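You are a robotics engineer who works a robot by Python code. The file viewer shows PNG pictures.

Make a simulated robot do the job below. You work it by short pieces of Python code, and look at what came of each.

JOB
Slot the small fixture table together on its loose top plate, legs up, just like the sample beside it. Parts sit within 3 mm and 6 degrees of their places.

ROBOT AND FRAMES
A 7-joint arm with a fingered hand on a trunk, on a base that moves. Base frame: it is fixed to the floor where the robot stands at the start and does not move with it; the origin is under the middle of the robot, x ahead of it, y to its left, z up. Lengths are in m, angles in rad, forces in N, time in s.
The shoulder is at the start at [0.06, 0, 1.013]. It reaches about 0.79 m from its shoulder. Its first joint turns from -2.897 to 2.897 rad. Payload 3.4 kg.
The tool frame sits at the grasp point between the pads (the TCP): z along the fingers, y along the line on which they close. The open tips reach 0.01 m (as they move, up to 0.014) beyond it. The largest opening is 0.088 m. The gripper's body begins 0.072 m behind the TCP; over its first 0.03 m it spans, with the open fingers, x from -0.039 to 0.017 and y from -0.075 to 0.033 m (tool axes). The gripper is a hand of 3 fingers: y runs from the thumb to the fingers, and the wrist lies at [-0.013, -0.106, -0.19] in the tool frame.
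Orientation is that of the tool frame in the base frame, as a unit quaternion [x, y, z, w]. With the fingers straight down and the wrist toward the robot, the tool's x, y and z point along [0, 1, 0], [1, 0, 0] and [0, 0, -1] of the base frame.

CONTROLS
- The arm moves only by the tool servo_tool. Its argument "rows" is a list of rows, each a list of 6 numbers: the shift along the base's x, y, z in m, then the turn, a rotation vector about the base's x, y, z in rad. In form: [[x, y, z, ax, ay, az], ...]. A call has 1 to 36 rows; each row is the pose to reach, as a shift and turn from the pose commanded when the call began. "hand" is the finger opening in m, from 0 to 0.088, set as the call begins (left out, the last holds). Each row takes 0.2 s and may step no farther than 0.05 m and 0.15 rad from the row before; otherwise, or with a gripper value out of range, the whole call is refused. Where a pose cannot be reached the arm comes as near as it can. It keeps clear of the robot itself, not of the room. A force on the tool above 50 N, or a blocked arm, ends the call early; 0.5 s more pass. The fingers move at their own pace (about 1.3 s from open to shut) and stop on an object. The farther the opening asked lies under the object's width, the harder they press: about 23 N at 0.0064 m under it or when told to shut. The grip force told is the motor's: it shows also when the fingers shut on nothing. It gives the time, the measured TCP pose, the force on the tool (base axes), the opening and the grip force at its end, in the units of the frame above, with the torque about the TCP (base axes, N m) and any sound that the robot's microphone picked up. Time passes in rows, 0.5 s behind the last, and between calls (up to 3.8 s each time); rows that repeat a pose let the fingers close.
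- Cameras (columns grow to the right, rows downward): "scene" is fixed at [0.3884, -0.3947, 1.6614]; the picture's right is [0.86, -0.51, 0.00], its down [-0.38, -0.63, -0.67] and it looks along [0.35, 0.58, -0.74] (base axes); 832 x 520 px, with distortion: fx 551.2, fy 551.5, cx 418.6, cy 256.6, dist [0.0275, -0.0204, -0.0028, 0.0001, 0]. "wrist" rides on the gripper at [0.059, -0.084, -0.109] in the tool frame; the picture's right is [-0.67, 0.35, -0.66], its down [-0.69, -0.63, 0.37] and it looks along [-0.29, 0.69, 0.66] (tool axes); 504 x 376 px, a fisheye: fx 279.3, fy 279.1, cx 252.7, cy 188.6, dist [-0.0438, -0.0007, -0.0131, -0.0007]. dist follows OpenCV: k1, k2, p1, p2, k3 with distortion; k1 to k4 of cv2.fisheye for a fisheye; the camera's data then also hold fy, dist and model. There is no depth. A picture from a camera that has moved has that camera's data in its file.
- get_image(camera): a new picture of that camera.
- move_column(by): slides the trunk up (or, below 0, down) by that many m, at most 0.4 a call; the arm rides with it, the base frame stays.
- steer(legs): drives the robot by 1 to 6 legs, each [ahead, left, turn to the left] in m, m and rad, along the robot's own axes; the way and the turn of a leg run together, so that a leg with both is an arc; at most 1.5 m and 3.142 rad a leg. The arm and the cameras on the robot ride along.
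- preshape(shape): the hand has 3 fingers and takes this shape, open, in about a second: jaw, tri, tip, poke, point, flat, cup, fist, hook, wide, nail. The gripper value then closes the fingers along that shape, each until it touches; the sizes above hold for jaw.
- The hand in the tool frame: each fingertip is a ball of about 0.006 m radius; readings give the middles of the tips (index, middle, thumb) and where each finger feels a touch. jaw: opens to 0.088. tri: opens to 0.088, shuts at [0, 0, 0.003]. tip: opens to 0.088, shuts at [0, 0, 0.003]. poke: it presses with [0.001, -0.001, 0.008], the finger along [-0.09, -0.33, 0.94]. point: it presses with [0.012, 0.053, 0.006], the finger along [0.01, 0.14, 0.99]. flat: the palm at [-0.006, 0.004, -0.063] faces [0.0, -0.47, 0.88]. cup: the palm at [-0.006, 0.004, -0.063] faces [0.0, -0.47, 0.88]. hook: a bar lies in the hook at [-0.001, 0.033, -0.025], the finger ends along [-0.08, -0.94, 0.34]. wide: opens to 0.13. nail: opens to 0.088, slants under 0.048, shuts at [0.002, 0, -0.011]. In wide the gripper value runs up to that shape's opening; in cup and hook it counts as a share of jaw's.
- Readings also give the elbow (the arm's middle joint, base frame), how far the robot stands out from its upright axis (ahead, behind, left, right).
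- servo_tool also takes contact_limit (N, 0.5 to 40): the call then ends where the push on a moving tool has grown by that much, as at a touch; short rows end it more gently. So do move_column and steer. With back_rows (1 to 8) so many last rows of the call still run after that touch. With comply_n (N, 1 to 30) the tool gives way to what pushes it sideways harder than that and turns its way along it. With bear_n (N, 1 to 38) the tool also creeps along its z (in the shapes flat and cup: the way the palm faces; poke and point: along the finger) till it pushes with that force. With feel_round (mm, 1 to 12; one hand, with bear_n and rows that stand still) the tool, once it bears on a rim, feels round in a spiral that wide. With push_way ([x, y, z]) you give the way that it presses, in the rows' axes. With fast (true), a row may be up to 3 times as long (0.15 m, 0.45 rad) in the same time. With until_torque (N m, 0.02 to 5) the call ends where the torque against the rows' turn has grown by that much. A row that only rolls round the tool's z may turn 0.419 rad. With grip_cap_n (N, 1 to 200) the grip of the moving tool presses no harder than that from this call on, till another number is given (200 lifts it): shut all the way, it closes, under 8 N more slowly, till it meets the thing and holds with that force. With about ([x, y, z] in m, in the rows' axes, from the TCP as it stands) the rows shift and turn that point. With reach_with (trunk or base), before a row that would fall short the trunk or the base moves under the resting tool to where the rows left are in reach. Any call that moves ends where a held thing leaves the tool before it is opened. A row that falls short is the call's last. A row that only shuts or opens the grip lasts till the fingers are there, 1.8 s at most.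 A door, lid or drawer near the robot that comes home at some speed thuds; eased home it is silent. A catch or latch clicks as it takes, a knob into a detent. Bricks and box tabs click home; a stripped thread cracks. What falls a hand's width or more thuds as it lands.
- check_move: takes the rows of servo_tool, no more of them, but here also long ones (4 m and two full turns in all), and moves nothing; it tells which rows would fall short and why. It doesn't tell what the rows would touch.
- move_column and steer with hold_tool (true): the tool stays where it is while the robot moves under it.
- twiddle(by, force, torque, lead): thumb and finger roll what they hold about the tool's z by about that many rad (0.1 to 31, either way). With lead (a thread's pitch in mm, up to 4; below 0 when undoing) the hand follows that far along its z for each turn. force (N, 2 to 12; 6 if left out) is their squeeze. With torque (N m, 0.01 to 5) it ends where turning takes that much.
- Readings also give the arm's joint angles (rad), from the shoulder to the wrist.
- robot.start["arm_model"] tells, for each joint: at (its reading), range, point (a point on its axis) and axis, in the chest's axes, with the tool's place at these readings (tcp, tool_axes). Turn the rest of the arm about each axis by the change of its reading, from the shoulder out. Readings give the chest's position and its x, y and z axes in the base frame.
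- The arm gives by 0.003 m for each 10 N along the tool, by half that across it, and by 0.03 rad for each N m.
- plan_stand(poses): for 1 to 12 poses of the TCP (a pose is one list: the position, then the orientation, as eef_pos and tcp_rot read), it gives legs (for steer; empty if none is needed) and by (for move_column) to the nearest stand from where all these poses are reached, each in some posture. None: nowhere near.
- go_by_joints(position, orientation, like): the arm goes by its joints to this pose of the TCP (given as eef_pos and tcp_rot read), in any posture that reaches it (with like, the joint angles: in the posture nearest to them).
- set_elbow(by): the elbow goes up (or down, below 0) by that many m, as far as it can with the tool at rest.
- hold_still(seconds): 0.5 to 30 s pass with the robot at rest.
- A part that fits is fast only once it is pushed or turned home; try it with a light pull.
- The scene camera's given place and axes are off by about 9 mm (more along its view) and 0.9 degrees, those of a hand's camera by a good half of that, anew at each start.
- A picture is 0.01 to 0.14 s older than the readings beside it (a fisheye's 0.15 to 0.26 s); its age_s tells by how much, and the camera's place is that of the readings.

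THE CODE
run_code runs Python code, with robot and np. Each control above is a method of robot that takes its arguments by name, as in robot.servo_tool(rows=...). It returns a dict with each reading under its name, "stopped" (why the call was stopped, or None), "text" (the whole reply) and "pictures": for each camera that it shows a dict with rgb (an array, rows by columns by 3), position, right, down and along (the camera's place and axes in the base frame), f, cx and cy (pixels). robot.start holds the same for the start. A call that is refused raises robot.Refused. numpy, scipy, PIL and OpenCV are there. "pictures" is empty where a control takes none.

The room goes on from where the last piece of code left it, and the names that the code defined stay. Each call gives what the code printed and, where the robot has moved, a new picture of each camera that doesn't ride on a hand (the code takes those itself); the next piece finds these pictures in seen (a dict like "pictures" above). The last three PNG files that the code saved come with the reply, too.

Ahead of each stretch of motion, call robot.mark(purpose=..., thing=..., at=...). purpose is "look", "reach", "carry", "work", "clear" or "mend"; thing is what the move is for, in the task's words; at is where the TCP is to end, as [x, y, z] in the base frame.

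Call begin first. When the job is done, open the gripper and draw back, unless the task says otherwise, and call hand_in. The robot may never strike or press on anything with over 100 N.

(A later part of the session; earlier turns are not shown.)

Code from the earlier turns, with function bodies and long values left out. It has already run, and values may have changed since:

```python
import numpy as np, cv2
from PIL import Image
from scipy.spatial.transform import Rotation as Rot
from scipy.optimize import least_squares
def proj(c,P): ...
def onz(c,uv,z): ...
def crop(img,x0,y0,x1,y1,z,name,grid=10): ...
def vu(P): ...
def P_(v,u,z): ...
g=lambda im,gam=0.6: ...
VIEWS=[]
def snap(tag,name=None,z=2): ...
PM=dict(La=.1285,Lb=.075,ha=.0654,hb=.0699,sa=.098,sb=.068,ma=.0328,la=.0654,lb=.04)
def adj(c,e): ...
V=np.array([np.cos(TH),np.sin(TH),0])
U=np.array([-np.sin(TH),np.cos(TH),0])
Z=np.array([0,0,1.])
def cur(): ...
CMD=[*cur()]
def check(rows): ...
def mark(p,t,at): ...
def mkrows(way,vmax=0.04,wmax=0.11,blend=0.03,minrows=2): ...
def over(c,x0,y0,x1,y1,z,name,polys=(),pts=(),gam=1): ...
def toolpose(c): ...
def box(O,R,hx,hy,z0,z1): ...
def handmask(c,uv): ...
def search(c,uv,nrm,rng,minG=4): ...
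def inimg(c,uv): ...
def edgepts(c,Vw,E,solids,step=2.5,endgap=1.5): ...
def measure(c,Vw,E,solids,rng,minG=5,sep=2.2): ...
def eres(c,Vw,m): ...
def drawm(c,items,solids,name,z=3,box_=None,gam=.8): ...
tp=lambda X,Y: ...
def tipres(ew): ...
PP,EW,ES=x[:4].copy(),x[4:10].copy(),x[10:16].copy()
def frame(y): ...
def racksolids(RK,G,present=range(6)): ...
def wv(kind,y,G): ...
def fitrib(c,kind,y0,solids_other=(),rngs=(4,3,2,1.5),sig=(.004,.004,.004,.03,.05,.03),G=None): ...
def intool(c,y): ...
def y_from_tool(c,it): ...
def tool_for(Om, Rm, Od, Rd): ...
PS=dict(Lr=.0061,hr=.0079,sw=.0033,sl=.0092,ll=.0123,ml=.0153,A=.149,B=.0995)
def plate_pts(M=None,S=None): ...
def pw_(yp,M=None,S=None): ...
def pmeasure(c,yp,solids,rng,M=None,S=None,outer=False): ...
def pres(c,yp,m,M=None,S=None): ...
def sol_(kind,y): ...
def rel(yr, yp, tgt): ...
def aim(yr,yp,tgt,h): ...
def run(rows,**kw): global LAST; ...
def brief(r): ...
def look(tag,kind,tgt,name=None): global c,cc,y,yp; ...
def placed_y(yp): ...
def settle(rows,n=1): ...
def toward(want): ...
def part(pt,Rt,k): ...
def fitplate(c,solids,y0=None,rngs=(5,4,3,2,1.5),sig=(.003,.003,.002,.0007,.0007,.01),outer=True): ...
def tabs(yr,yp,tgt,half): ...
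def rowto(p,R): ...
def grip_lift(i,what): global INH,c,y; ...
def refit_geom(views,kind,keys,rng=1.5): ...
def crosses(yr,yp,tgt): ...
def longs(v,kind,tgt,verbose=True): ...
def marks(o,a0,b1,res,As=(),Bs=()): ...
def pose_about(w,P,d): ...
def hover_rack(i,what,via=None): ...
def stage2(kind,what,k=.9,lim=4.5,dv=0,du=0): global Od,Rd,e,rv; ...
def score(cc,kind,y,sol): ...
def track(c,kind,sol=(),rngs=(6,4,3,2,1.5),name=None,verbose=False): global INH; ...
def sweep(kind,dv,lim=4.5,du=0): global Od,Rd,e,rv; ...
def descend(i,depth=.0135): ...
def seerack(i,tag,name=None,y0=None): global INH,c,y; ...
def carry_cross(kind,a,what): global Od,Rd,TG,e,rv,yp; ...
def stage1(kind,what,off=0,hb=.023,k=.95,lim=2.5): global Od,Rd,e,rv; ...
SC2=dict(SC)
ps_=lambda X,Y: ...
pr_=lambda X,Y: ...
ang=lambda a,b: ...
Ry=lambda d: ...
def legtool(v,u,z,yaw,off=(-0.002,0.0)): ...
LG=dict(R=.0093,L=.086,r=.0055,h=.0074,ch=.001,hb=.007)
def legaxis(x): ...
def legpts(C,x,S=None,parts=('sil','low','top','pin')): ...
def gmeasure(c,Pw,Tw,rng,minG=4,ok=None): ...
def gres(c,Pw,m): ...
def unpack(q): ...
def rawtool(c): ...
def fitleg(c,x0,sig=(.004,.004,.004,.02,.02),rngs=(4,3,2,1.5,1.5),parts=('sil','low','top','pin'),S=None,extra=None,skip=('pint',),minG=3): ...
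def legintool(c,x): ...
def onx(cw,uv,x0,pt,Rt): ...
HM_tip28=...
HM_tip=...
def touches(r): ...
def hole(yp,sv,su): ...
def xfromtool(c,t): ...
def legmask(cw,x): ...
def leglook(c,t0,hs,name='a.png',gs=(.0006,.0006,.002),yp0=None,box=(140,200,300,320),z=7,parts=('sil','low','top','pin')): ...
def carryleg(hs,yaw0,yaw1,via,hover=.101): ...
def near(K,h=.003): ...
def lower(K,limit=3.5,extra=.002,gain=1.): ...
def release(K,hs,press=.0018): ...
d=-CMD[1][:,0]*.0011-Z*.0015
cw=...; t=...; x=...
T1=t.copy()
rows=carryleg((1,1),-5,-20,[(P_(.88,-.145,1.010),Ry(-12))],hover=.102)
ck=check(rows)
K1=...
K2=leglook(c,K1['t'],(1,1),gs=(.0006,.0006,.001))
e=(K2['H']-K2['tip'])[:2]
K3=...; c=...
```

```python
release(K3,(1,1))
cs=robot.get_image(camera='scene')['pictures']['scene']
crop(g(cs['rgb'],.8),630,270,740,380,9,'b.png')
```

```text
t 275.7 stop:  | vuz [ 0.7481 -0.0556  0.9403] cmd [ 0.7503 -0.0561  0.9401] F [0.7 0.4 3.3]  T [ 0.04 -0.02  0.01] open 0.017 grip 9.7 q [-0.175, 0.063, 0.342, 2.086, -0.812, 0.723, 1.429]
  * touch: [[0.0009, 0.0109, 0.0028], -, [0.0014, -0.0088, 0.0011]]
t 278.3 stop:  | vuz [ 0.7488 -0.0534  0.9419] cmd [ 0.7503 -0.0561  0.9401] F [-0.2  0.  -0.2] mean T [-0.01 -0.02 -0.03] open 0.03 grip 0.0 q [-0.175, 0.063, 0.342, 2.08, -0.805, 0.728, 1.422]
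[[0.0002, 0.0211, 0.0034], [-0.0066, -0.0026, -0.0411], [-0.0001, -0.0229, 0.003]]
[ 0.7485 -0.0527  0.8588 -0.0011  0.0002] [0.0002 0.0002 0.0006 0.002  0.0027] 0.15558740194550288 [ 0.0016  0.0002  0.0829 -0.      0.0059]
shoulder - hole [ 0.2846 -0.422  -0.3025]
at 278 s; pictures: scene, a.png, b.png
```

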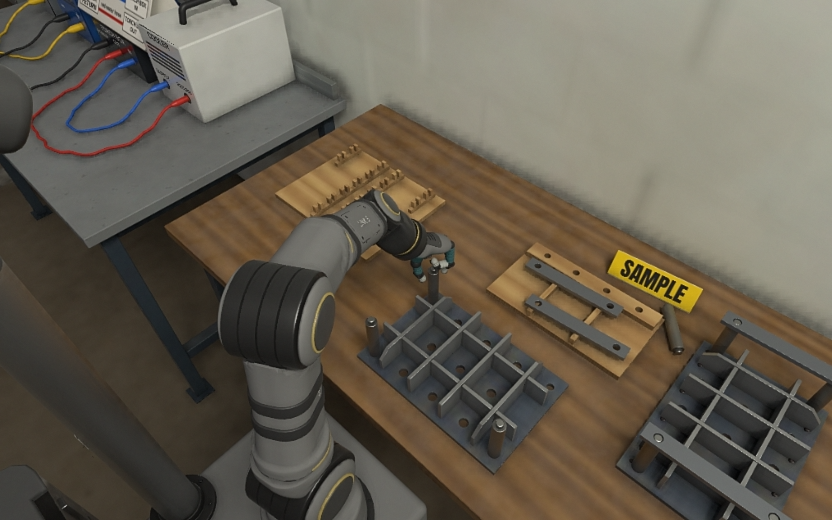

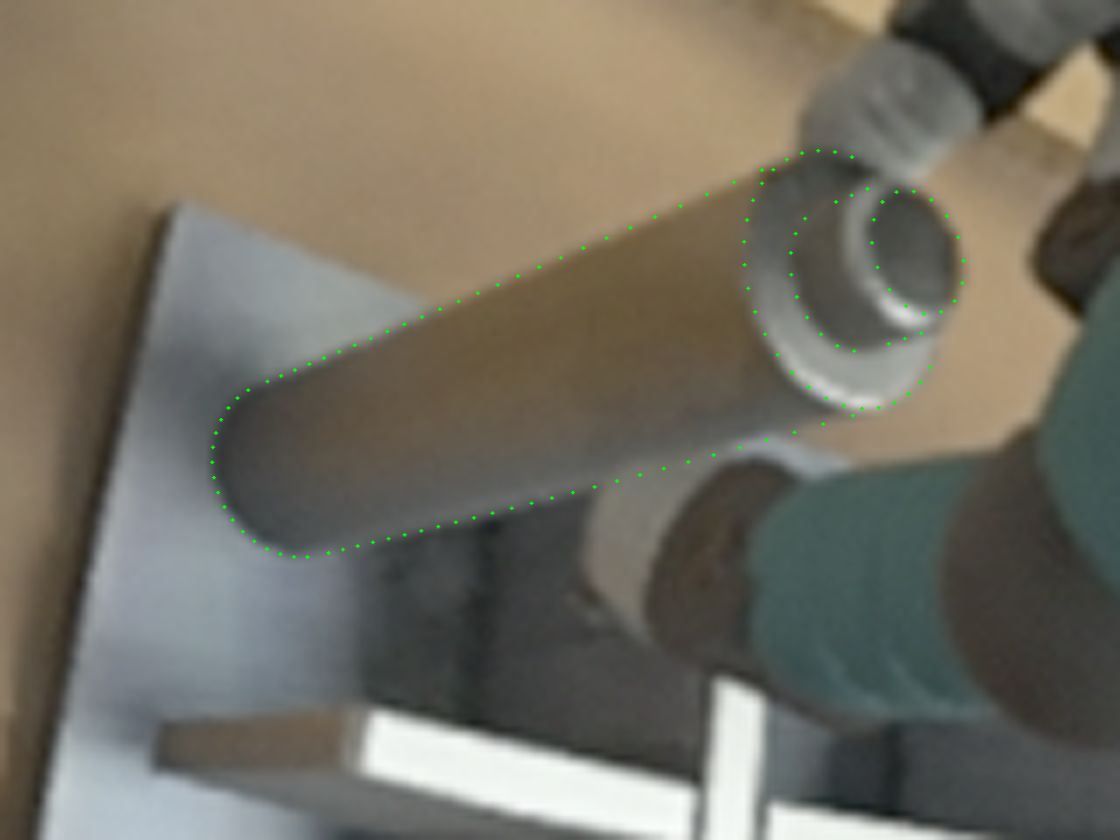

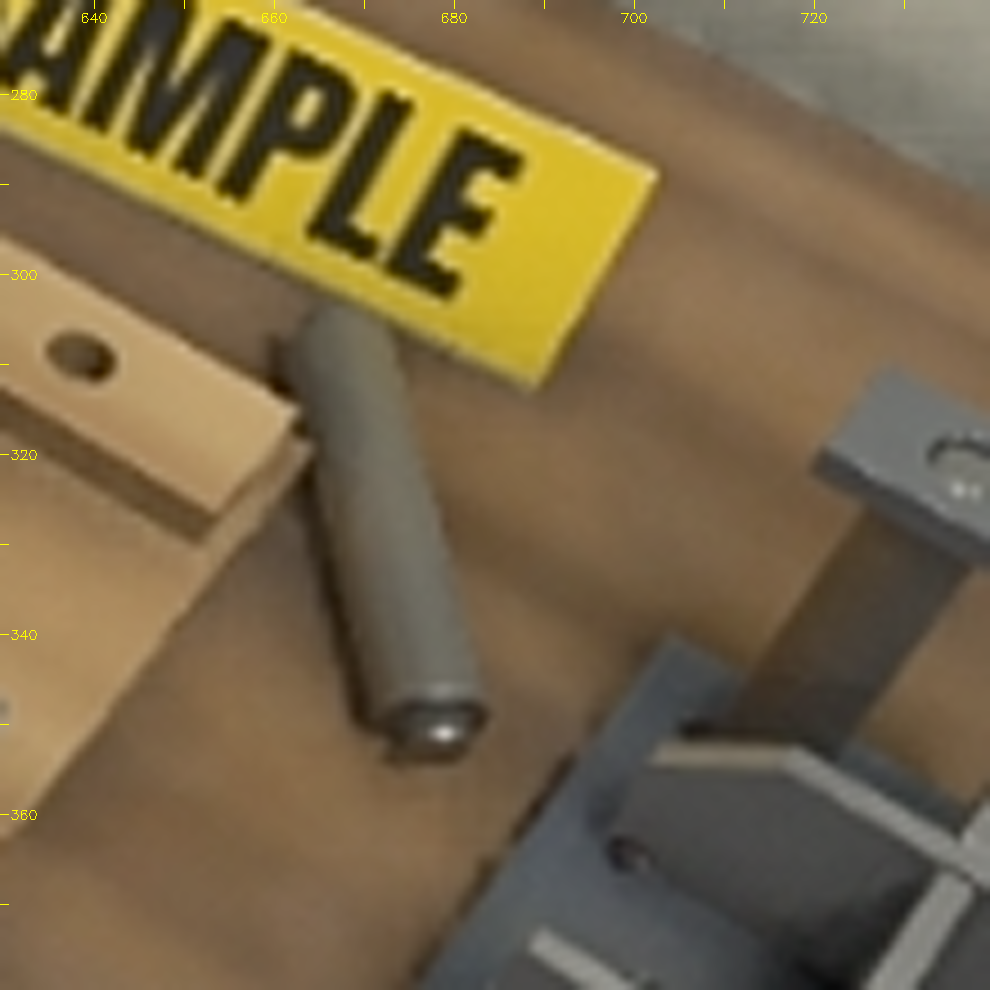

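```python
_legaxis0=legaxis
def lieaxis(x): # x=[v,u,z of the top (near) shoulder, heading to the foot, pitch]; returns foot shoulder and axis foot->top
    d=(V*np.cos(x[3])+U*np.sin(x[3]))*np.cos(x[4])+Z*np.sin(x[4]); return P_(*x[:3])+d*LG['L'],-d
def liepts(C,x):
    global legaxis
    O,a=lieaxis(x); S=LG; d=C-O; h=d@a; e1=d-h*a; D=np.linalg.norm(e1); e1/=D; e2=np.cross(a,e1); P=[];T=[]
    def ring(z,r,ts): P.append(O+z*a+r*(np.cos(ts)[:,None]*e1+np.sin(ts)[:,None]*e2)); T.append(-np.sin(ts)[:,None]*e1+np.cos(ts)[:,None]*e2)
    def sil(zs,r):
        t=np.arccos(r/D)
        for s in(1,-1): P.append(O+zs[:,None]*a+r*(np.cos(t)*e1+s*np.sin(t)*e2)); T.append(np.tile(s*a,(len(zs),1)))
    sil(np.linspace(.03,.97,24)*S['L'],S['R'])
    for z in(0,S['L']): ring(z,S['R'],np.linspace(-1.3,1.3,11))
    ring(S['L']+S['h']-.0005,S['r'],np.linspace(-1.1,1.1,5)); ring(-S['hb']+.0005,S['r'],np.linspace(-1.1,1.1,5))
    return np.concatenate(P),np.concatenate(T)
XF=np.array([.955,-.431,.8615,np.radians(36),0])
ims=[]
for tag in('leg3_grip','leg1_at','leg2_grip'):
    v_=[v for v in VIEWS if v['tag']==tag][0]; cw=adj(v_,EW); q_=proj(cw,lieaxis(XF)[0]*.5+P_(*XF[:3])*.5)[0].astype(int)
    ims.append(over(cw,q_[0]-30,276,q_[0]+30,376,8,None,pts=[liepts(cw['position'],XF)[0]],gam=.7))
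Image.fromarray(np.concatenate(ims,1)).save('a.png')
S2={k:v for k,v in SC2.items() if k not in('lin','spl','det')}; S2['rgb']=cs['rgb']
over(S2,640,285,720,370,10,'b.png',pts=[liepts(S2['position'],XF)[0]],gam=.7)
# outline of the open pinch hand, from the wrist picture
v_=[v for v in VIEWS if v['tag']=='leg2_at'][0]; cw=adj(v_,EW); pt,Rt=toolpose(v_)
crop(g(v_['rgb'],.6),210,120,400,320,6,'c.png')
for nm,uv,x0 in [('idx DIP face',(272,203),.008),('idx PIP face',(296,176),.012),('idx MCP face',(350,146),.02),('thumb IP face',(240,280),.008),('thumb MCP face',(288,290),.012)]:
    print(nm,np.round(onx(cw,[uv],x0,pt,Rt)[0],4))
def Rlean(yaw,ly,lx=0): return Ry(yaw)@Rot.from_rotvec([0,-np.radians(ly),0]).as_matrix()@Rot.from_rotvec([np.radians(lx),0,0]).as_matrix()
for ly,lx in((25,0),(20,0),(15,0),(10,0),(20,-6),(15,-6)):
    R=Rlean(-54,ly,lx); p=P_(.963,-.425,.8615)-R[:,2]*.003
    print(ly,lx,'wrist',vu(p+R@[-.013,-.106,-.19]),'cam',vu(p+R@[.059,-.084,-.109]))
    check([rowto(CMD[0]+Z*.05,CMD[1]),rowto(p-R[:,2]*.14,R),rowto(p-R[:,2]*.06,R),rowto(p,R)])
```

```text
idx DIP face [ 0.008   0.0186 -0.0127]
idx PIP face [ 0.012   0.0258 -0.031 ]
idx MCP face [ 0.02    0.0089 -0.0708]
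thumb IP face [ 0.008  -0.0315 -0.0148]
thumb MCP face [ 0.012  -0.0443 -0.0499]
25 0 wrist [ 0.9572 -0.2982  1.0419] cam [ 0.9952 -0.2978  0.9381]
check: would fall short: row 2, 3, 4 (row 2: the arm is stretched; short by 0.102 m and 0.175 rad; no clear posture reaches the last pose from here; it does with the base 0.1 m ahead and 0.0 to the left; it does with the tool turned by [0.087, -0.489, 0.157] rad about the base axes; with reach_with the robot looks for a place from which the rows are in reach) | fingertips at the last pose, as now bent (base frame): [[1.056, -0.17, 0.86], [1.045, -0.146, 0.902], [1.022, -0.143, 0.86]]
20 0 wrist [ 0.9442 -0.3076  1.0473] cam [ 0.9895 -0.3019  0.9466]
check: would fall short: row 2, 3, 4 (row 2: the arm is stretched; short by 0.086 m and 0.14 rad; no clear posture reaches the last pose from here; it does with the base 0.1 m ahead and 0.0 to the left; it does with the tool turned by [0.401, -0.332, 0.0] rad about the base axes; with reach_with the robot looks for a place from which the rows are in reach) | fingertips at the last pose, as now bent (base frame): [[1.056, -0.17, 0.86], [1.042, -0.149, 0.903], [1.022, -0.143, 0.86]]
15 0 wrist [ 0.9309 -0.3173  1.0513] cam [ 0.9832 -0.3065  0.9544]
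check: would fall short: row 2, 3, 4 (row 2: the arm is stretched; short by 0.068 m and 0.105 rad; no clear posture reaches the last pose from here; it does with the base 0.1 m ahead and 0.0 to the left; it does with the tool turned by [0.035, -0.262, 0.052] rad about the base axes; with reach_with the robot looks for a place from which the rows are in reach) | fingertips at the last pose, as now bent (base frame): [[1.056, -0.17, 0.86], [1.04, -0.152, 0.904], [1.022, -0.143, 0.86]]
10 0 wrist [ 0.9175 -0.3271  1.0538] cam [ 0.9764 -0.3115  0.9616]
check: would fall short: row 2, 3 (row 2: the arm is stretched; short by 0.047 m and 0.07 rad; another posture of the arm reaches the last pose; with reach_with the robot looks for a place from which the rows are in reach) | fingertips at the last pose, as now bent (base frame): [[1.056, -0.17, 0.86], [1.037, -0.155, 0.904], [1.022, -0.143, 0.86]]
20 -6 wrist [ 0.9293 -0.2942  1.0359] cam [ 0.9803 -0.2947  0.9377]
check: would fall short: row 2, 3, 4 (row 2: the arm is stretched; short by 0.056 m and 0.087 rad; another posture of the arm reaches the last pose; with reach_with the robot looks for a place from which the rows are in reach) | fingertips at the last pose, as now bent (base frame): [[1.056, -0.169, 0.862], [1.039, -0.146, 0.903], [1.022, -0.144, 0.858]]
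15 -6 wrist [ 0.9169 -0.3033  1.0396] cam [ 0.9746 -0.2988  0.9453]
check: would fall short: row 2, 3 (row 2: the arm is stretched; short by 0.034 m and 0.052 rad; another posture of the arm reaches the last pose; with reach_with the robot looks for a place from which the rows are in reach) | fingertips at the last pose, as now bent (base frame): [[1.056, -0.17, 0.862], [1.036, -0.149, 0.903], [1.022, -0.144, 0.858]]
at 278 s; pictures: scene, a.png, b.png, c.png
```

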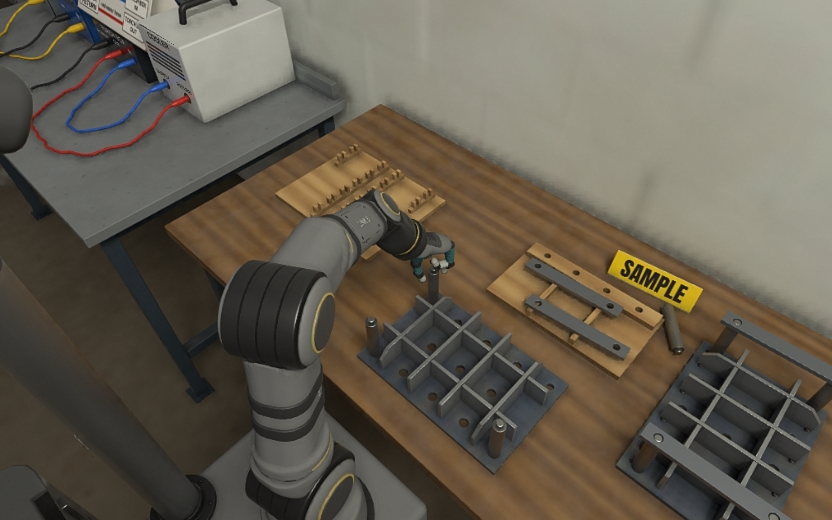

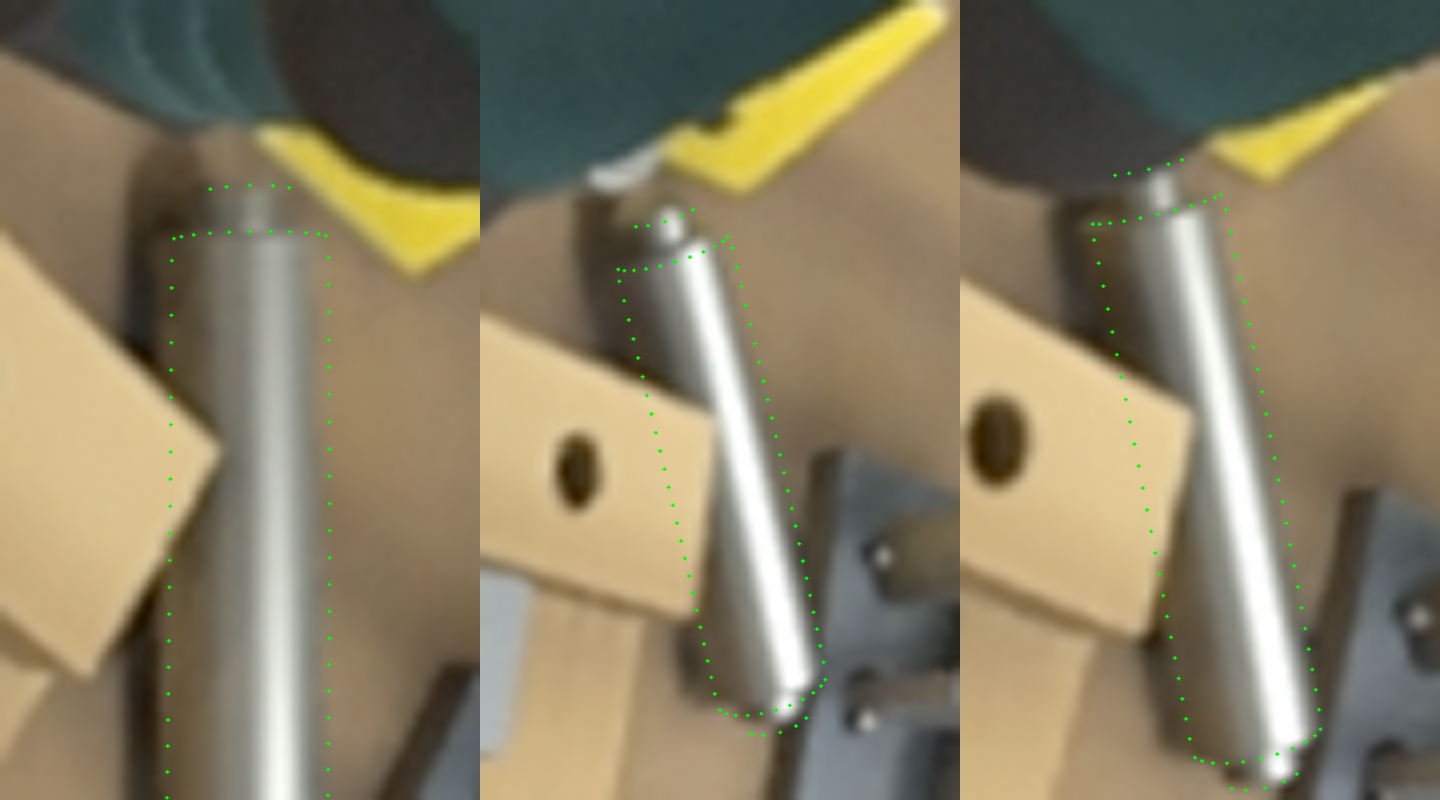

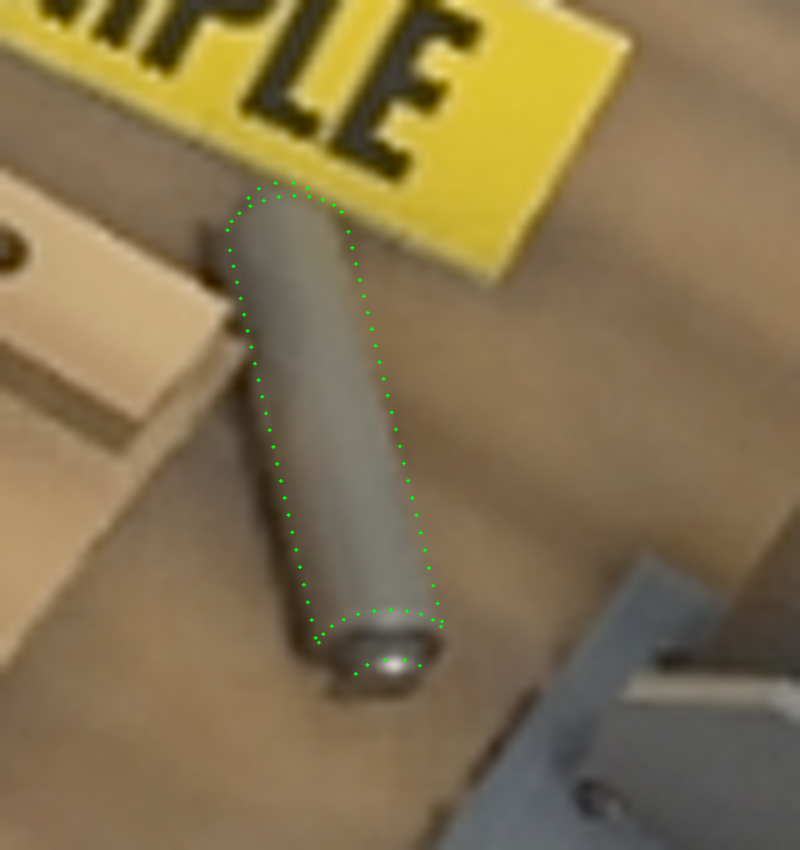

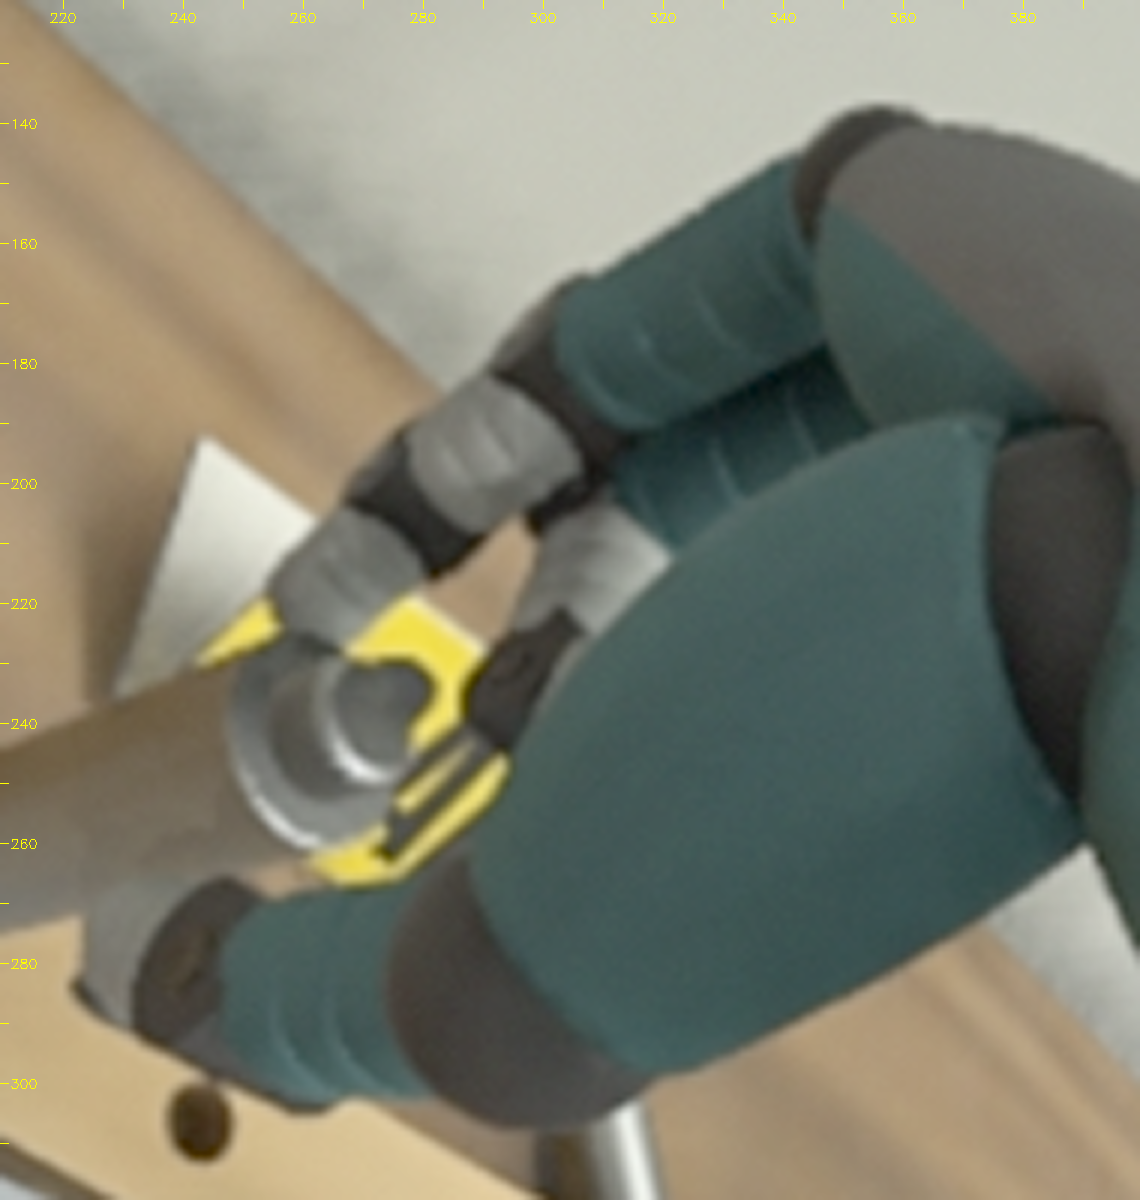

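```python
def caps():
    ch=[[((0,.021,.003),.006),((.002,.027,-.008),.008),((.005,.035,-.025),.009),((.010,.022,-.068),.011)],
        [((-.009,.001,-.023),.008),((-.010,.027,-.019),.009),((-.012,.022,-.066),.011)],
        [((0,-.021,.002),.006),((.002,-.028,-.009),.008),((.002,-.040,-.040),.012),((.002,-.055,-.085),.018)]]
    P=[];r=[]
    for c_ in ch:
        for (a,ra),(b,rb) in zip(c_[:-1],c_[1:]):
            for t in np.linspace(0,1,8): P.append(np.array(a)*(1-t)+np.array(b)*t); r.append(ra*(1-t)+rb*t)
    for x in np.linspace(-.034,.012,7):
        for y,z in((.028,-.077),(.024,-.087),(.016,-.097),(0,-.11),(0,-.077)): P.append([x,y,z]); r.append(.005)
    P.append([.059,-.084,-.109]); r.append(.03)
    return np.array(P),np.array(r)
HP,HR=caps()
BOX={'s.bar':([.973,-.65,.946],[.999,-.460,.956]),'s.leg':([.976,-.491,.85],[.996,-.471,.95]),'s.plate':([.70,-.65,.85],[1.007,-.455,.859]),'s.endrib':([.949,-.65,.85],[.957,-.464,.90]),'s.midrib':([.884,-.65,.85],[.892,-.464,.902]),
     'board':([.82,-.387,.85],[.998,-.1,.861]),'strip':([.959,-.381,.85],[.995,-.1,.875]),'sign':([1.04,-.415,.85],[1.09,-.25,.905]),'bar2':([.85,-.376,.87],[.887,-.18,.885]),'table':([.5,-1,.8],[1.2,1,.8516])}
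def clear(p,R):
    W=np.array([vu(q) for q in p+HP@R.T]); return {k:(np.linalg.norm(np.maximum(np.maximum(lo-W,W-hi),0),axis=1)-HR).min() for k,(lo,hi) in ((k,(np.array(a),np.array(b))) for k,(a,b) in BOX.items())}
XF=np.array([.9545,-.4298,.8615,np.radians(35.5),0]); dl=-lieaxis(XF)[1]; PIN=P_(*XF[:3])+dl*.011
for ly,lx in((0,0),(0,-8),(6,-8),(10,-8)):
    R=Rlean(-54.5,ly,lx); p=PIN-R[:,2]*.0027
    cl=[clear(p-R[:,2]*h,R) for h in np.linspace(0,.12,25)]
    print(ly,lx,{k:round(min(c_[k] for c_ in cl)*1000) for k in BOX})
    check([rowto(CMD[0]+Z*.05,CMD[1]),rowto(p-R[:,2]*.11,R),rowto(p-R[:,2]*.05,R),rowto(p,R),rowto(p-R[:,2]*.095+dl*.03,Rlean(-54.5,0,lx))])
```

```text
0 0 {'s.bar': 0, 's.leg': 11, 's.plate': 8, 's.endrib': 9, 's.midrib': 57, 'board': 9, 'strip': 12, 'sign': 51, 'bar2': 48, 'table': 4}
check: would fall short: row 5 (row 5: the arm is stretched; short by 0.026 m and 0.0 rad; the last pose is in reach with the trunk moved by 0.05 m; with reach_with the robot looks for a place from which the rows are in reach) | fingertips at the last pose, as now bent (base frame): [[1.075, -0.145, 0.955], [1.052, -0.136, 0.998], [1.041, -0.118, 0.955]]
0 -8 {'s.bar': 11, 's.leg': 15, 's.plate': 9, 's.endrib': 11, 's.midrib': 56, 'board': 6, 'strip': 10, 'sign': 52, 'bar2': 41, 'table': 2}
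check: every row is in reach | fingertips at the last pose, as now bent (base frame): [[1.064, -0.137, 0.957], [1.037, -0.124, 0.996], [1.031, -0.11, 0.951]]
6 -8 {'s.bar': 14, 's.leg': 15, 's.plate': 10, 's.endrib': 13, 's.midrib': 65, 'board': 5, 'strip': 8, 'sign': 47, 'bar2': 44, 'table': 2}
check: every row is in reach | fingertips at the last pose, as now bent (base frame): [[1.071, -0.129, 0.956], [1.043, -0.116, 0.996], [1.038, -0.102, 0.95]]
10 -8 {'s.bar': 14, 's.leg': 16, 's.plate': 10, 's.endrib': 15, 's.midrib': 70, 'board': 5, 'strip': 7, 'sign': 44, 'bar2': 46, 'table': 2}
check: every row is in reach | fingertips at the last pose, as now bent (base frame): [[1.075, -0.124, 0.955], [1.048, -0.111, 0.995], [1.042, -0.097, 0.95]]
at 278 s; pictures: scene
```

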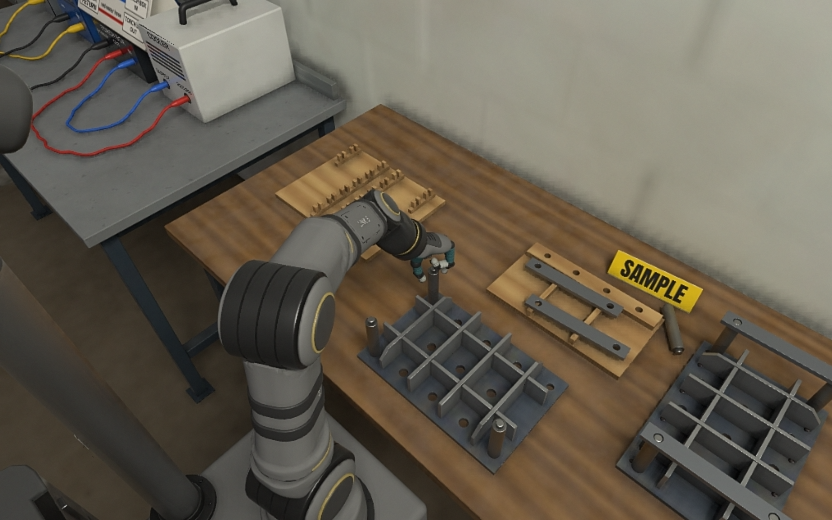

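```python
RF=Rlean(-54.5,2,-7.5); PF=PIN-RF[:,2]*.0027; p0=CMD[0].copy()
mark('mend','fallen leg',PF)
way=[(p0+Z*.03,Ry(-20)),(p0+Z*.055+V*.02-U*.03,Ry(-23)),(PF-RF[:,2]*.125-RF[:,1]*.035,RF),(PF-RF[:,2]*.08-RF[:,1]*.008,RF),(PF-RF[:,2]*.045,RF)]
rows=settle(mkrows(way,vmax=.036,blend=.025),3); print(len(rows))
cl=[clear(CMD[0]+q[:3],Rot.from_rotvec(q[3:]).as_matrix()@CMD[1]) for q in rows]; print({k:round(min(c_[k] for c_ in cl)*1000) for k in BOX})
ck=check(rows)
if 'every row is in reach' in ck['text']:
    r=run(rows,hand=.028); print(r['fingertips'])
    c=snap('fall_hover','w.png',2); cw=adj(c,EW)
    over(cw,120,120,330,330,5,'a.png',pts=[liepts(cw['position'],XF)[0]],gam=.7)
```

```text
19
{'s.bar': 12, 's.leg': 21, 's.plate': 48, 's.endrib': 29, 's.midrib': 73, 'board': 39, 'strip': 30, 'sign': 59, 'bar2': 60, 'table': 46}
check: every row is in reach | fingertips at the last pose, as now bent (base frame): [[1.052, -0.164, 0.907], [1.026, -0.149, 0.947], [1.019, -0.137, 0.902]]
t 282.2 stop:  | vuz [ 0.9585 -0.4163  0.9096] cmd [ 0.9612 -0.4174  0.9088] F [-0.3 -0.6 -0.2] mean T [0.   0.01 0.  ] open 0.0284 grip 0.0 q [0.229, 0.901, -0.033, 0.99, -0.717, 0.778, 1.117]
[[0.0003, 0.0199, 0.0022], [-0.0083, -0.0034, -0.0403], [0.0007, -0.021, 0.0029]]
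at 282 s; pictures: scene, w.png, a.png
```

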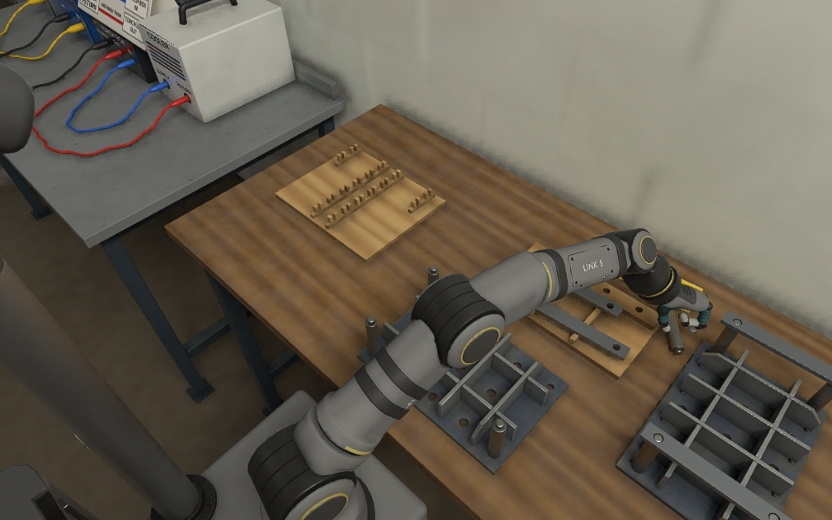

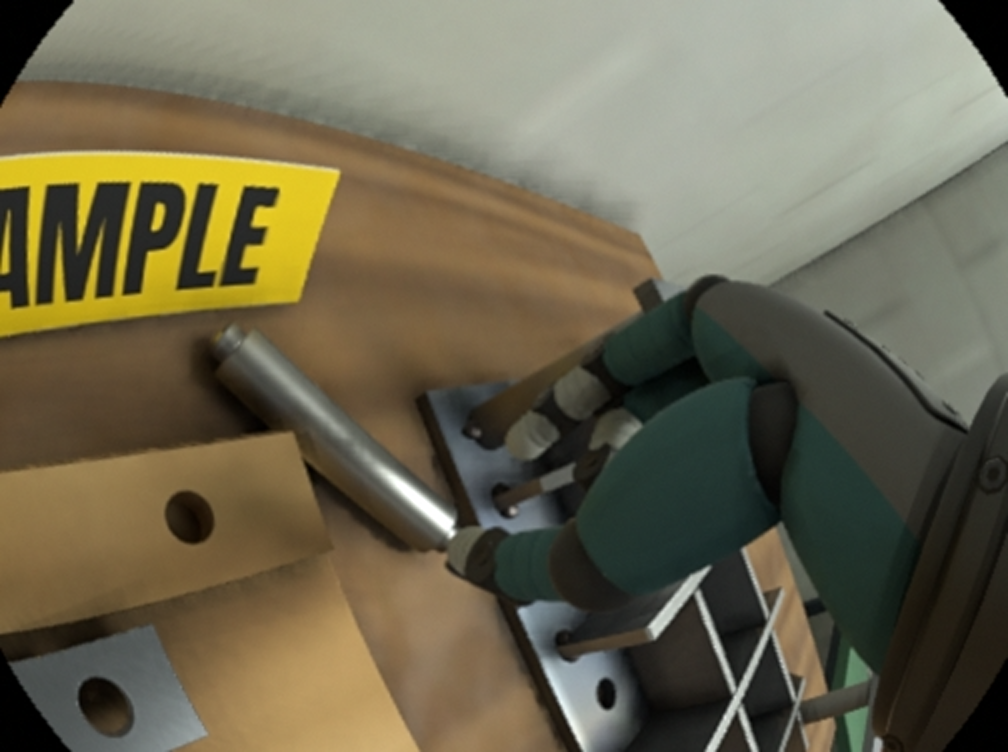

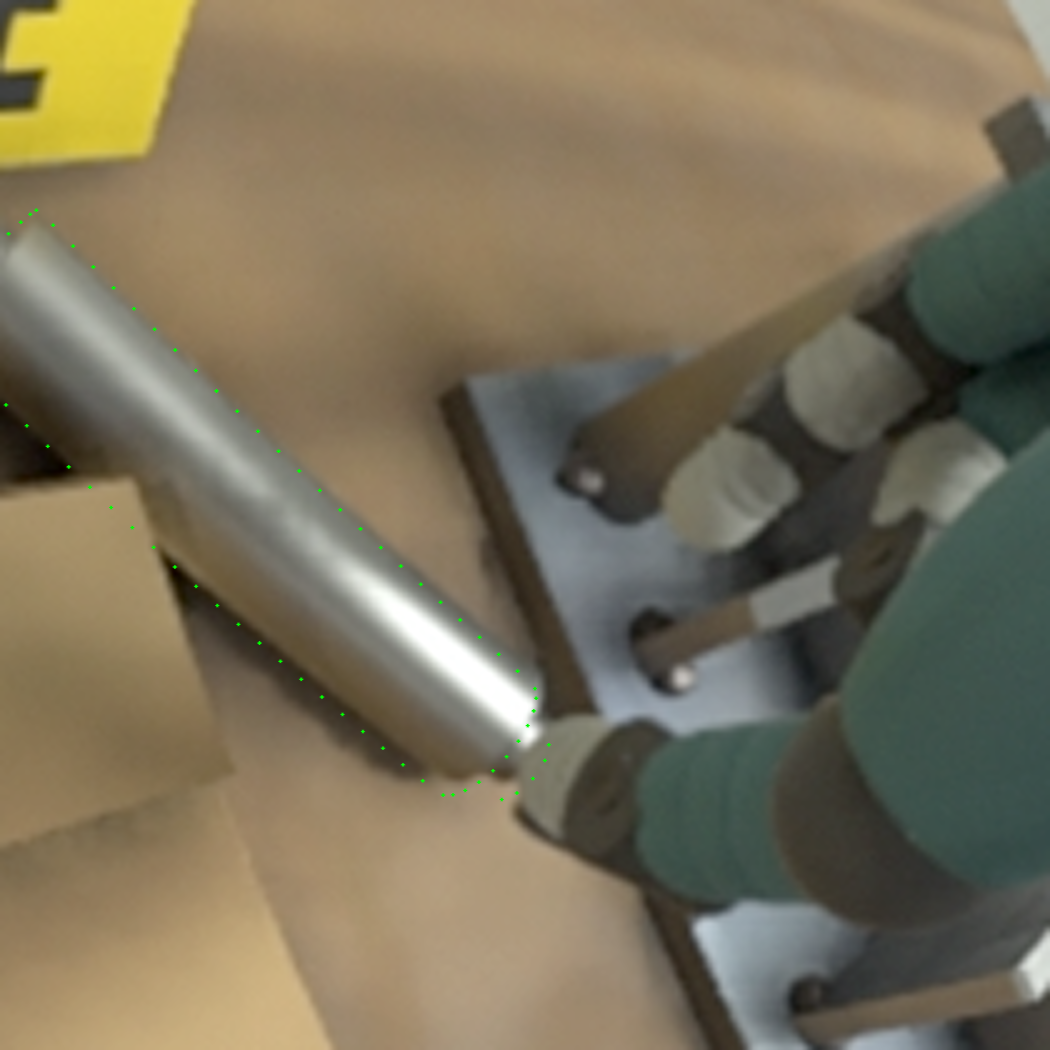

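```python
def fitlie(cw,x0,sig,rngs=(4,3,2,1.5,1.5)):
    x0=np.array(x0,float); x=x0.copy(); C=cw['position']
    for rng in rngs:
        P,T=liepts(C,x); m=gmeasure(cw,P,T,rng,2.5); n=len(m['idx'])
        def loss(z):
            k=np.arange(len(z))<n; return np.array([np.where(k,np.log1p(z),z),np.where(k,1/(1+z),1),np.where(k,-1/(1+z)**2,0)])
        s=least_squares(lambda x:np.r_[gres(cw,liepts(C,x)[0],m)/.3,(x-x0)/sig],x,x_scale=.001,loss=loss); x=s.x
    return x,np.sqrt(np.diag(np.linalg.inv(s.jac.T@s.jac))),m,np.median(np.abs(s.fun[:n]))*.3
cw['mask']=[[(221,274),(228,262),(260,262),(260,305),(221,290)],[(60,215),(148,213),(156,232),(168,275),(60,300)]]
for sz in(.005,.0003):
    x,sd,m,med=fitlie(cw,XF+[.0005,-.001,0,0,0],(.004,.004,sz,.05,.003)); print(np.round(x,4),np.round(sd,4),len(m['idx']),round(med,2))
    if sz>.001: xa=x
over(cw,90,145,250,295,7,'a.png',pts=[liepts(cw['position'],xa)[0]],gam=.7)
crop(g(c['rgb'],.7),195,180,335,376,6,'b.png')
crop(g(c['rgb'],.7),95,150,145,205,16,'c.png')
print('tool',vu(toolpose(c)[0]))
```

```text
[ 0.9559 -0.4336  0.8598  0.6647 -0.0009] [0.0001 0.0002 0.0002 0.0037 0.003 ] 67 0.24
[ 0.9558 -0.433   0.8606  0.6649 -0.0016] [0.0001 0.0002 0.0002 0.0039 0.003 ] 67 0.31
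tool [ 0.9583 -0.4186  0.9084]
at 282 s; pictures: a.png, b.png, c.png
```

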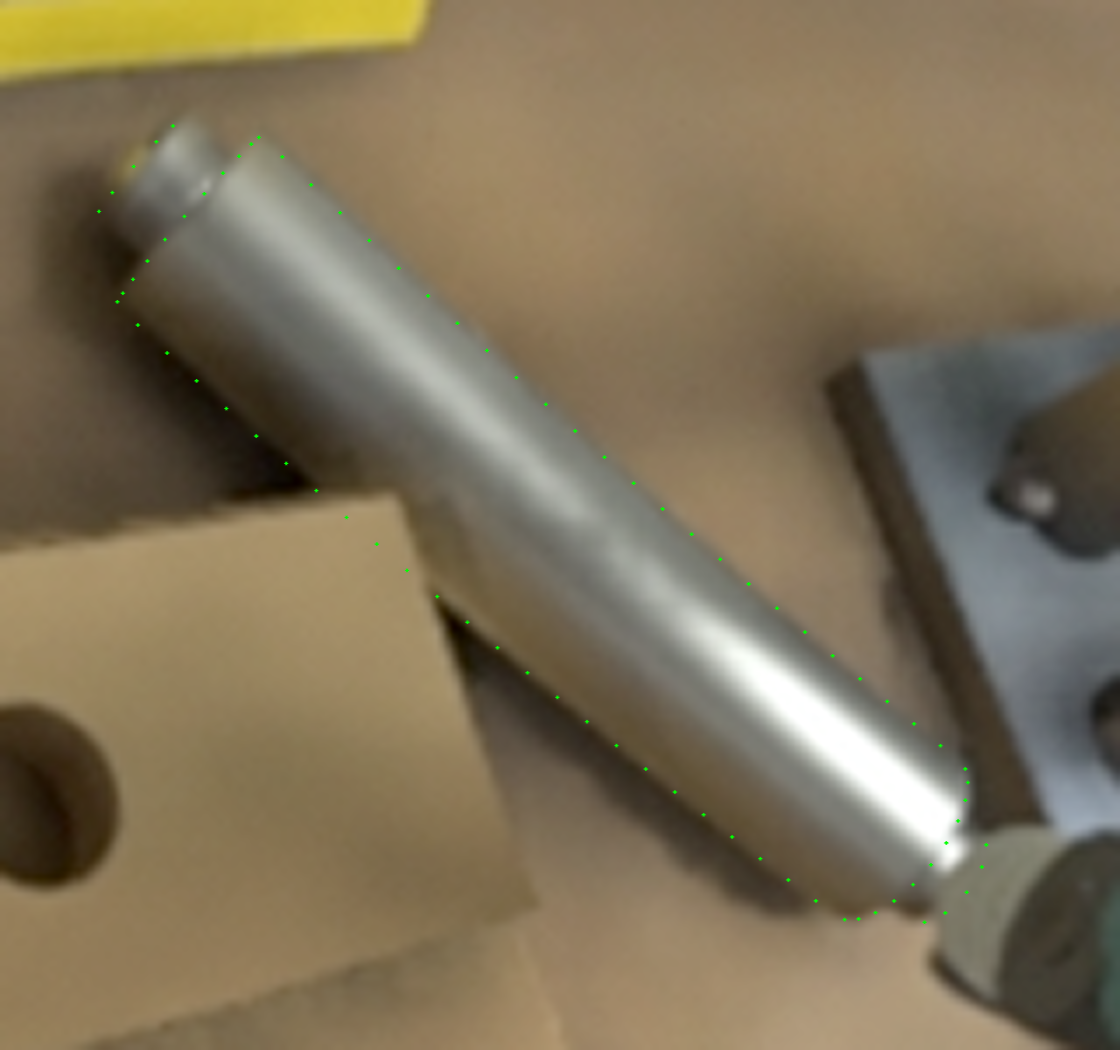

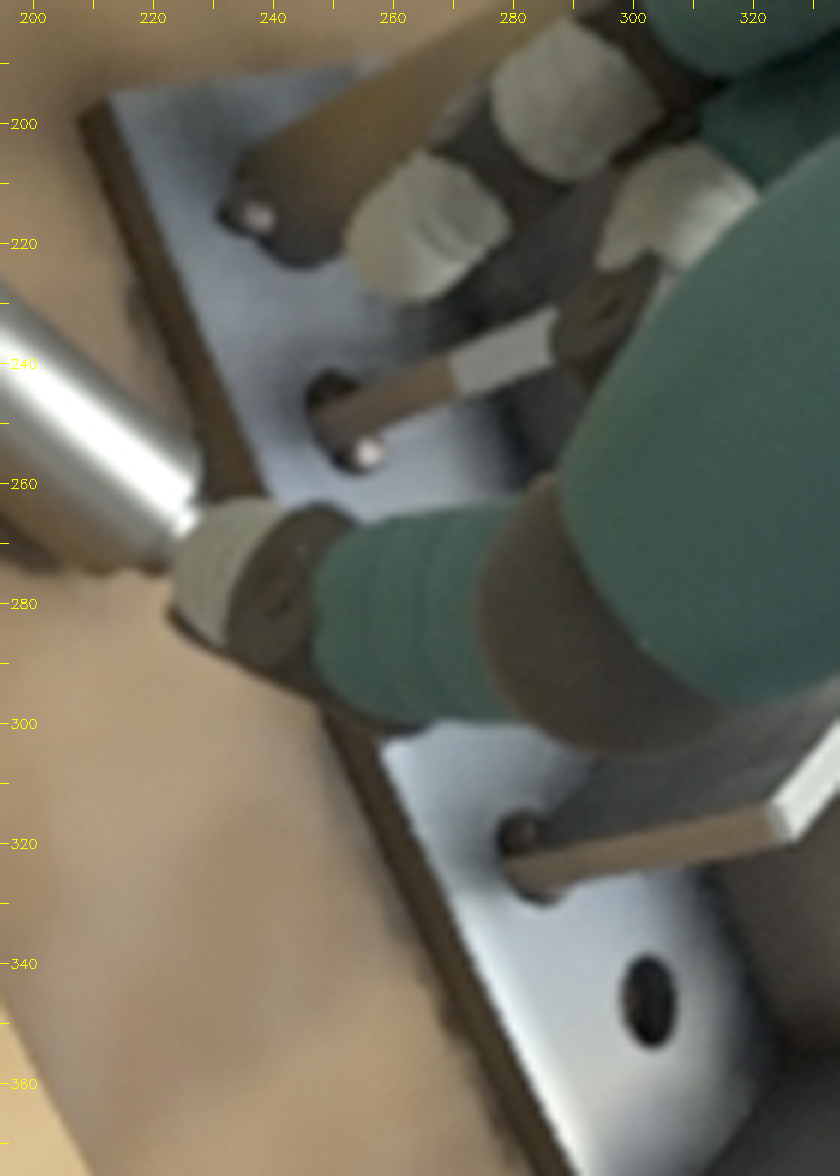

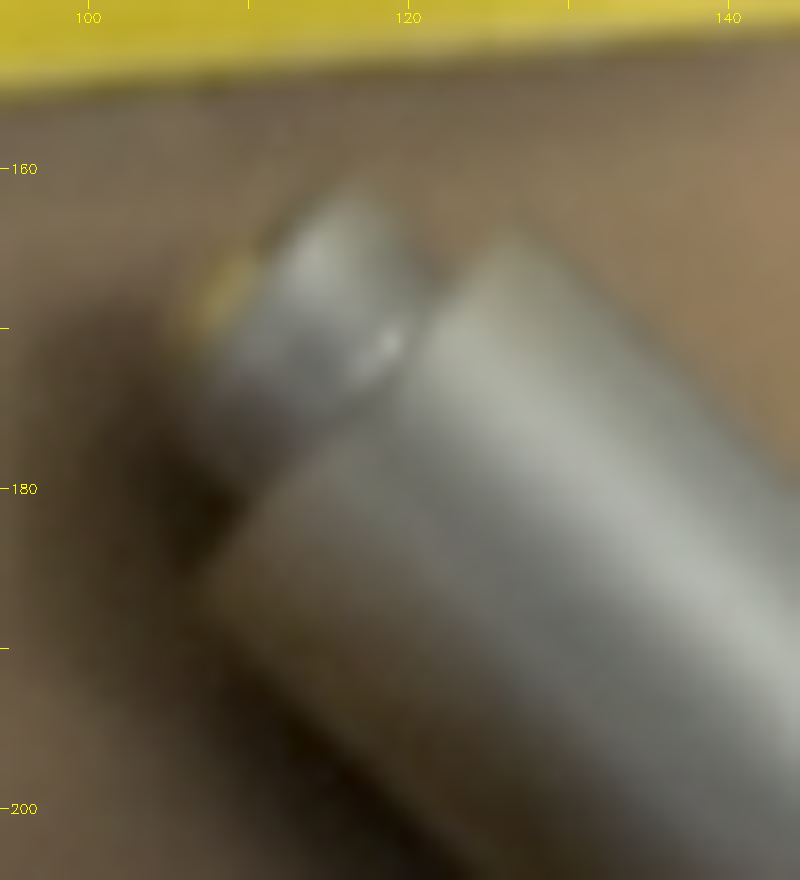

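```python
print(PS)
Dtrue=np.hypot(PS['A'],PS['B']-PM['hb'])
for z in(.856,.858,.860):
    a,b=onz(cw,[(212.7,195.0),(302.7,346.5)],z); print(z,vu(a),vu(b),np.linalg.norm(a-b),Dtrue)
    for th in(.006,.007,.008,.009): print('   ',th,np.round(proj(cw,a-Z*th)[0],1))
# sample bar corner as seen now
print(proj(cw,[P_(.9986,-.4611,.955),P_(.9986,-.4611,.947)]))
```

```text
{'Lr': 0.005860052622279345, 'hr': 0.007654866412042753, 'sw': 0.0030420517669123843, 'sl': 0.0089523700510289, 'll': 0.011963553849999939, 'ml': 0.014927445519355416, 'A': 0.14859646369000448, 'B': 0.09925204446051933}
0.856 [ 1.0077 -0.4597  0.856 ] [ 0.8566 -0.4894  0.856 ] 0.153980128412351 0.15156348208903692
    0.006 [208.  198.1]
    0.007 [207.3 198.6]
    0.008 [206.5 199.1]
    0.009 [205.8 199.6]
0.858 [ 1.007  -0.4575  0.858 ] [ 0.858  -0.4868  0.858 ] 0.15185149470328918 0.15156348208903692
    0.006 [208.  198.2]
    0.007 [207.2 198.7]
    0.008 [206.4 199.2]
    0.009 [205.7 199.7]
0.86 [ 1.0062 -0.4554  0.86  ] [ 0.8593 -0.4842  0.86  ] 0.14972286099422705 0.15156348208903692
    0.006 [207.9 198.2]
    0.007 [207.1 198.7]
    0.008 [206.3 199.2]
    0.009 [205.6 199.8]
[[324.5726 139.9203]
 [314.119  146.3036]]
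at 282 s; pictures: none, as the robot has not moved
```

```python
XF=np.array([.9558,-.4331,.8607,.6648,0]); dl=-lieaxis(XF)[1]; PIN=P_(*XF[:3])+dl*.011
RF=Rlean(np.degrees(XF[3])-90,2,-7.5); PF=PIN-RF[:,2]*.0027
pt,Rt=toolpose(c); dP=CMD[0]-pt; print(vu(dP))
tg=PF+dP
way=[(tg-RF[:,2]*.022,RF),(tg,RF)]
rows=settle(mkrows(way,vmax=.012,blend=.01),2); print(len(rows))
cl=[clear(pt+q[:3],Rot.from_rotvec(q[3:]).as_matrix()@CMD[1]) for q in rows]; print({k:round(min(c_[k] for c_ in cl)*1000) for k in BOX})
r=run(rows,contact_limit=4); print(r['fingertips'])
c=snap('fall_at','w.png',2); cw=adj(c,EW); cw['mask']=[[(221,274),(228,262),(260,262),(286,258),(286,246),(280,235),(290,222),(330,200),(330,305),(260,305),(221,290)]]
over(cw,90,100,330,320,5,'a.png',pts=[liepts(cw['position'],XF)[0]],gam=.7)
```

```text
[0.0029 0.0012 0.0004]
8
{'s.bar': 10, 's.leg': 12, 's.plate': 7, 's.endrib': 11, 's.midrib': 58, 'board': 9, 'strip': 12, 'sign': 50, 'bar2': 42, 'table': 1}
t 284.8 stop:  | vuz [ 0.967  -0.4259  0.864 ] cmd [ 0.9672 -0.4247  0.8638] F [-0.3  0.3  2.7] mean T [0.06 0.03 0.04] open 0.0287 grip 0.0 q [0.239, 0.997, -0.049, 0.967, -0.73, 0.681, 1.122]
  * touch: [-, -, [0.0028, -0.0239, 0.0097]]
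[[0.0003, 0.0199, 0.0022], [-0.0083, -0.0034, -0.0403], [0.0007, -0.021, 0.0029]]
at 285 s; pictures: scene, w.png, a.png
```

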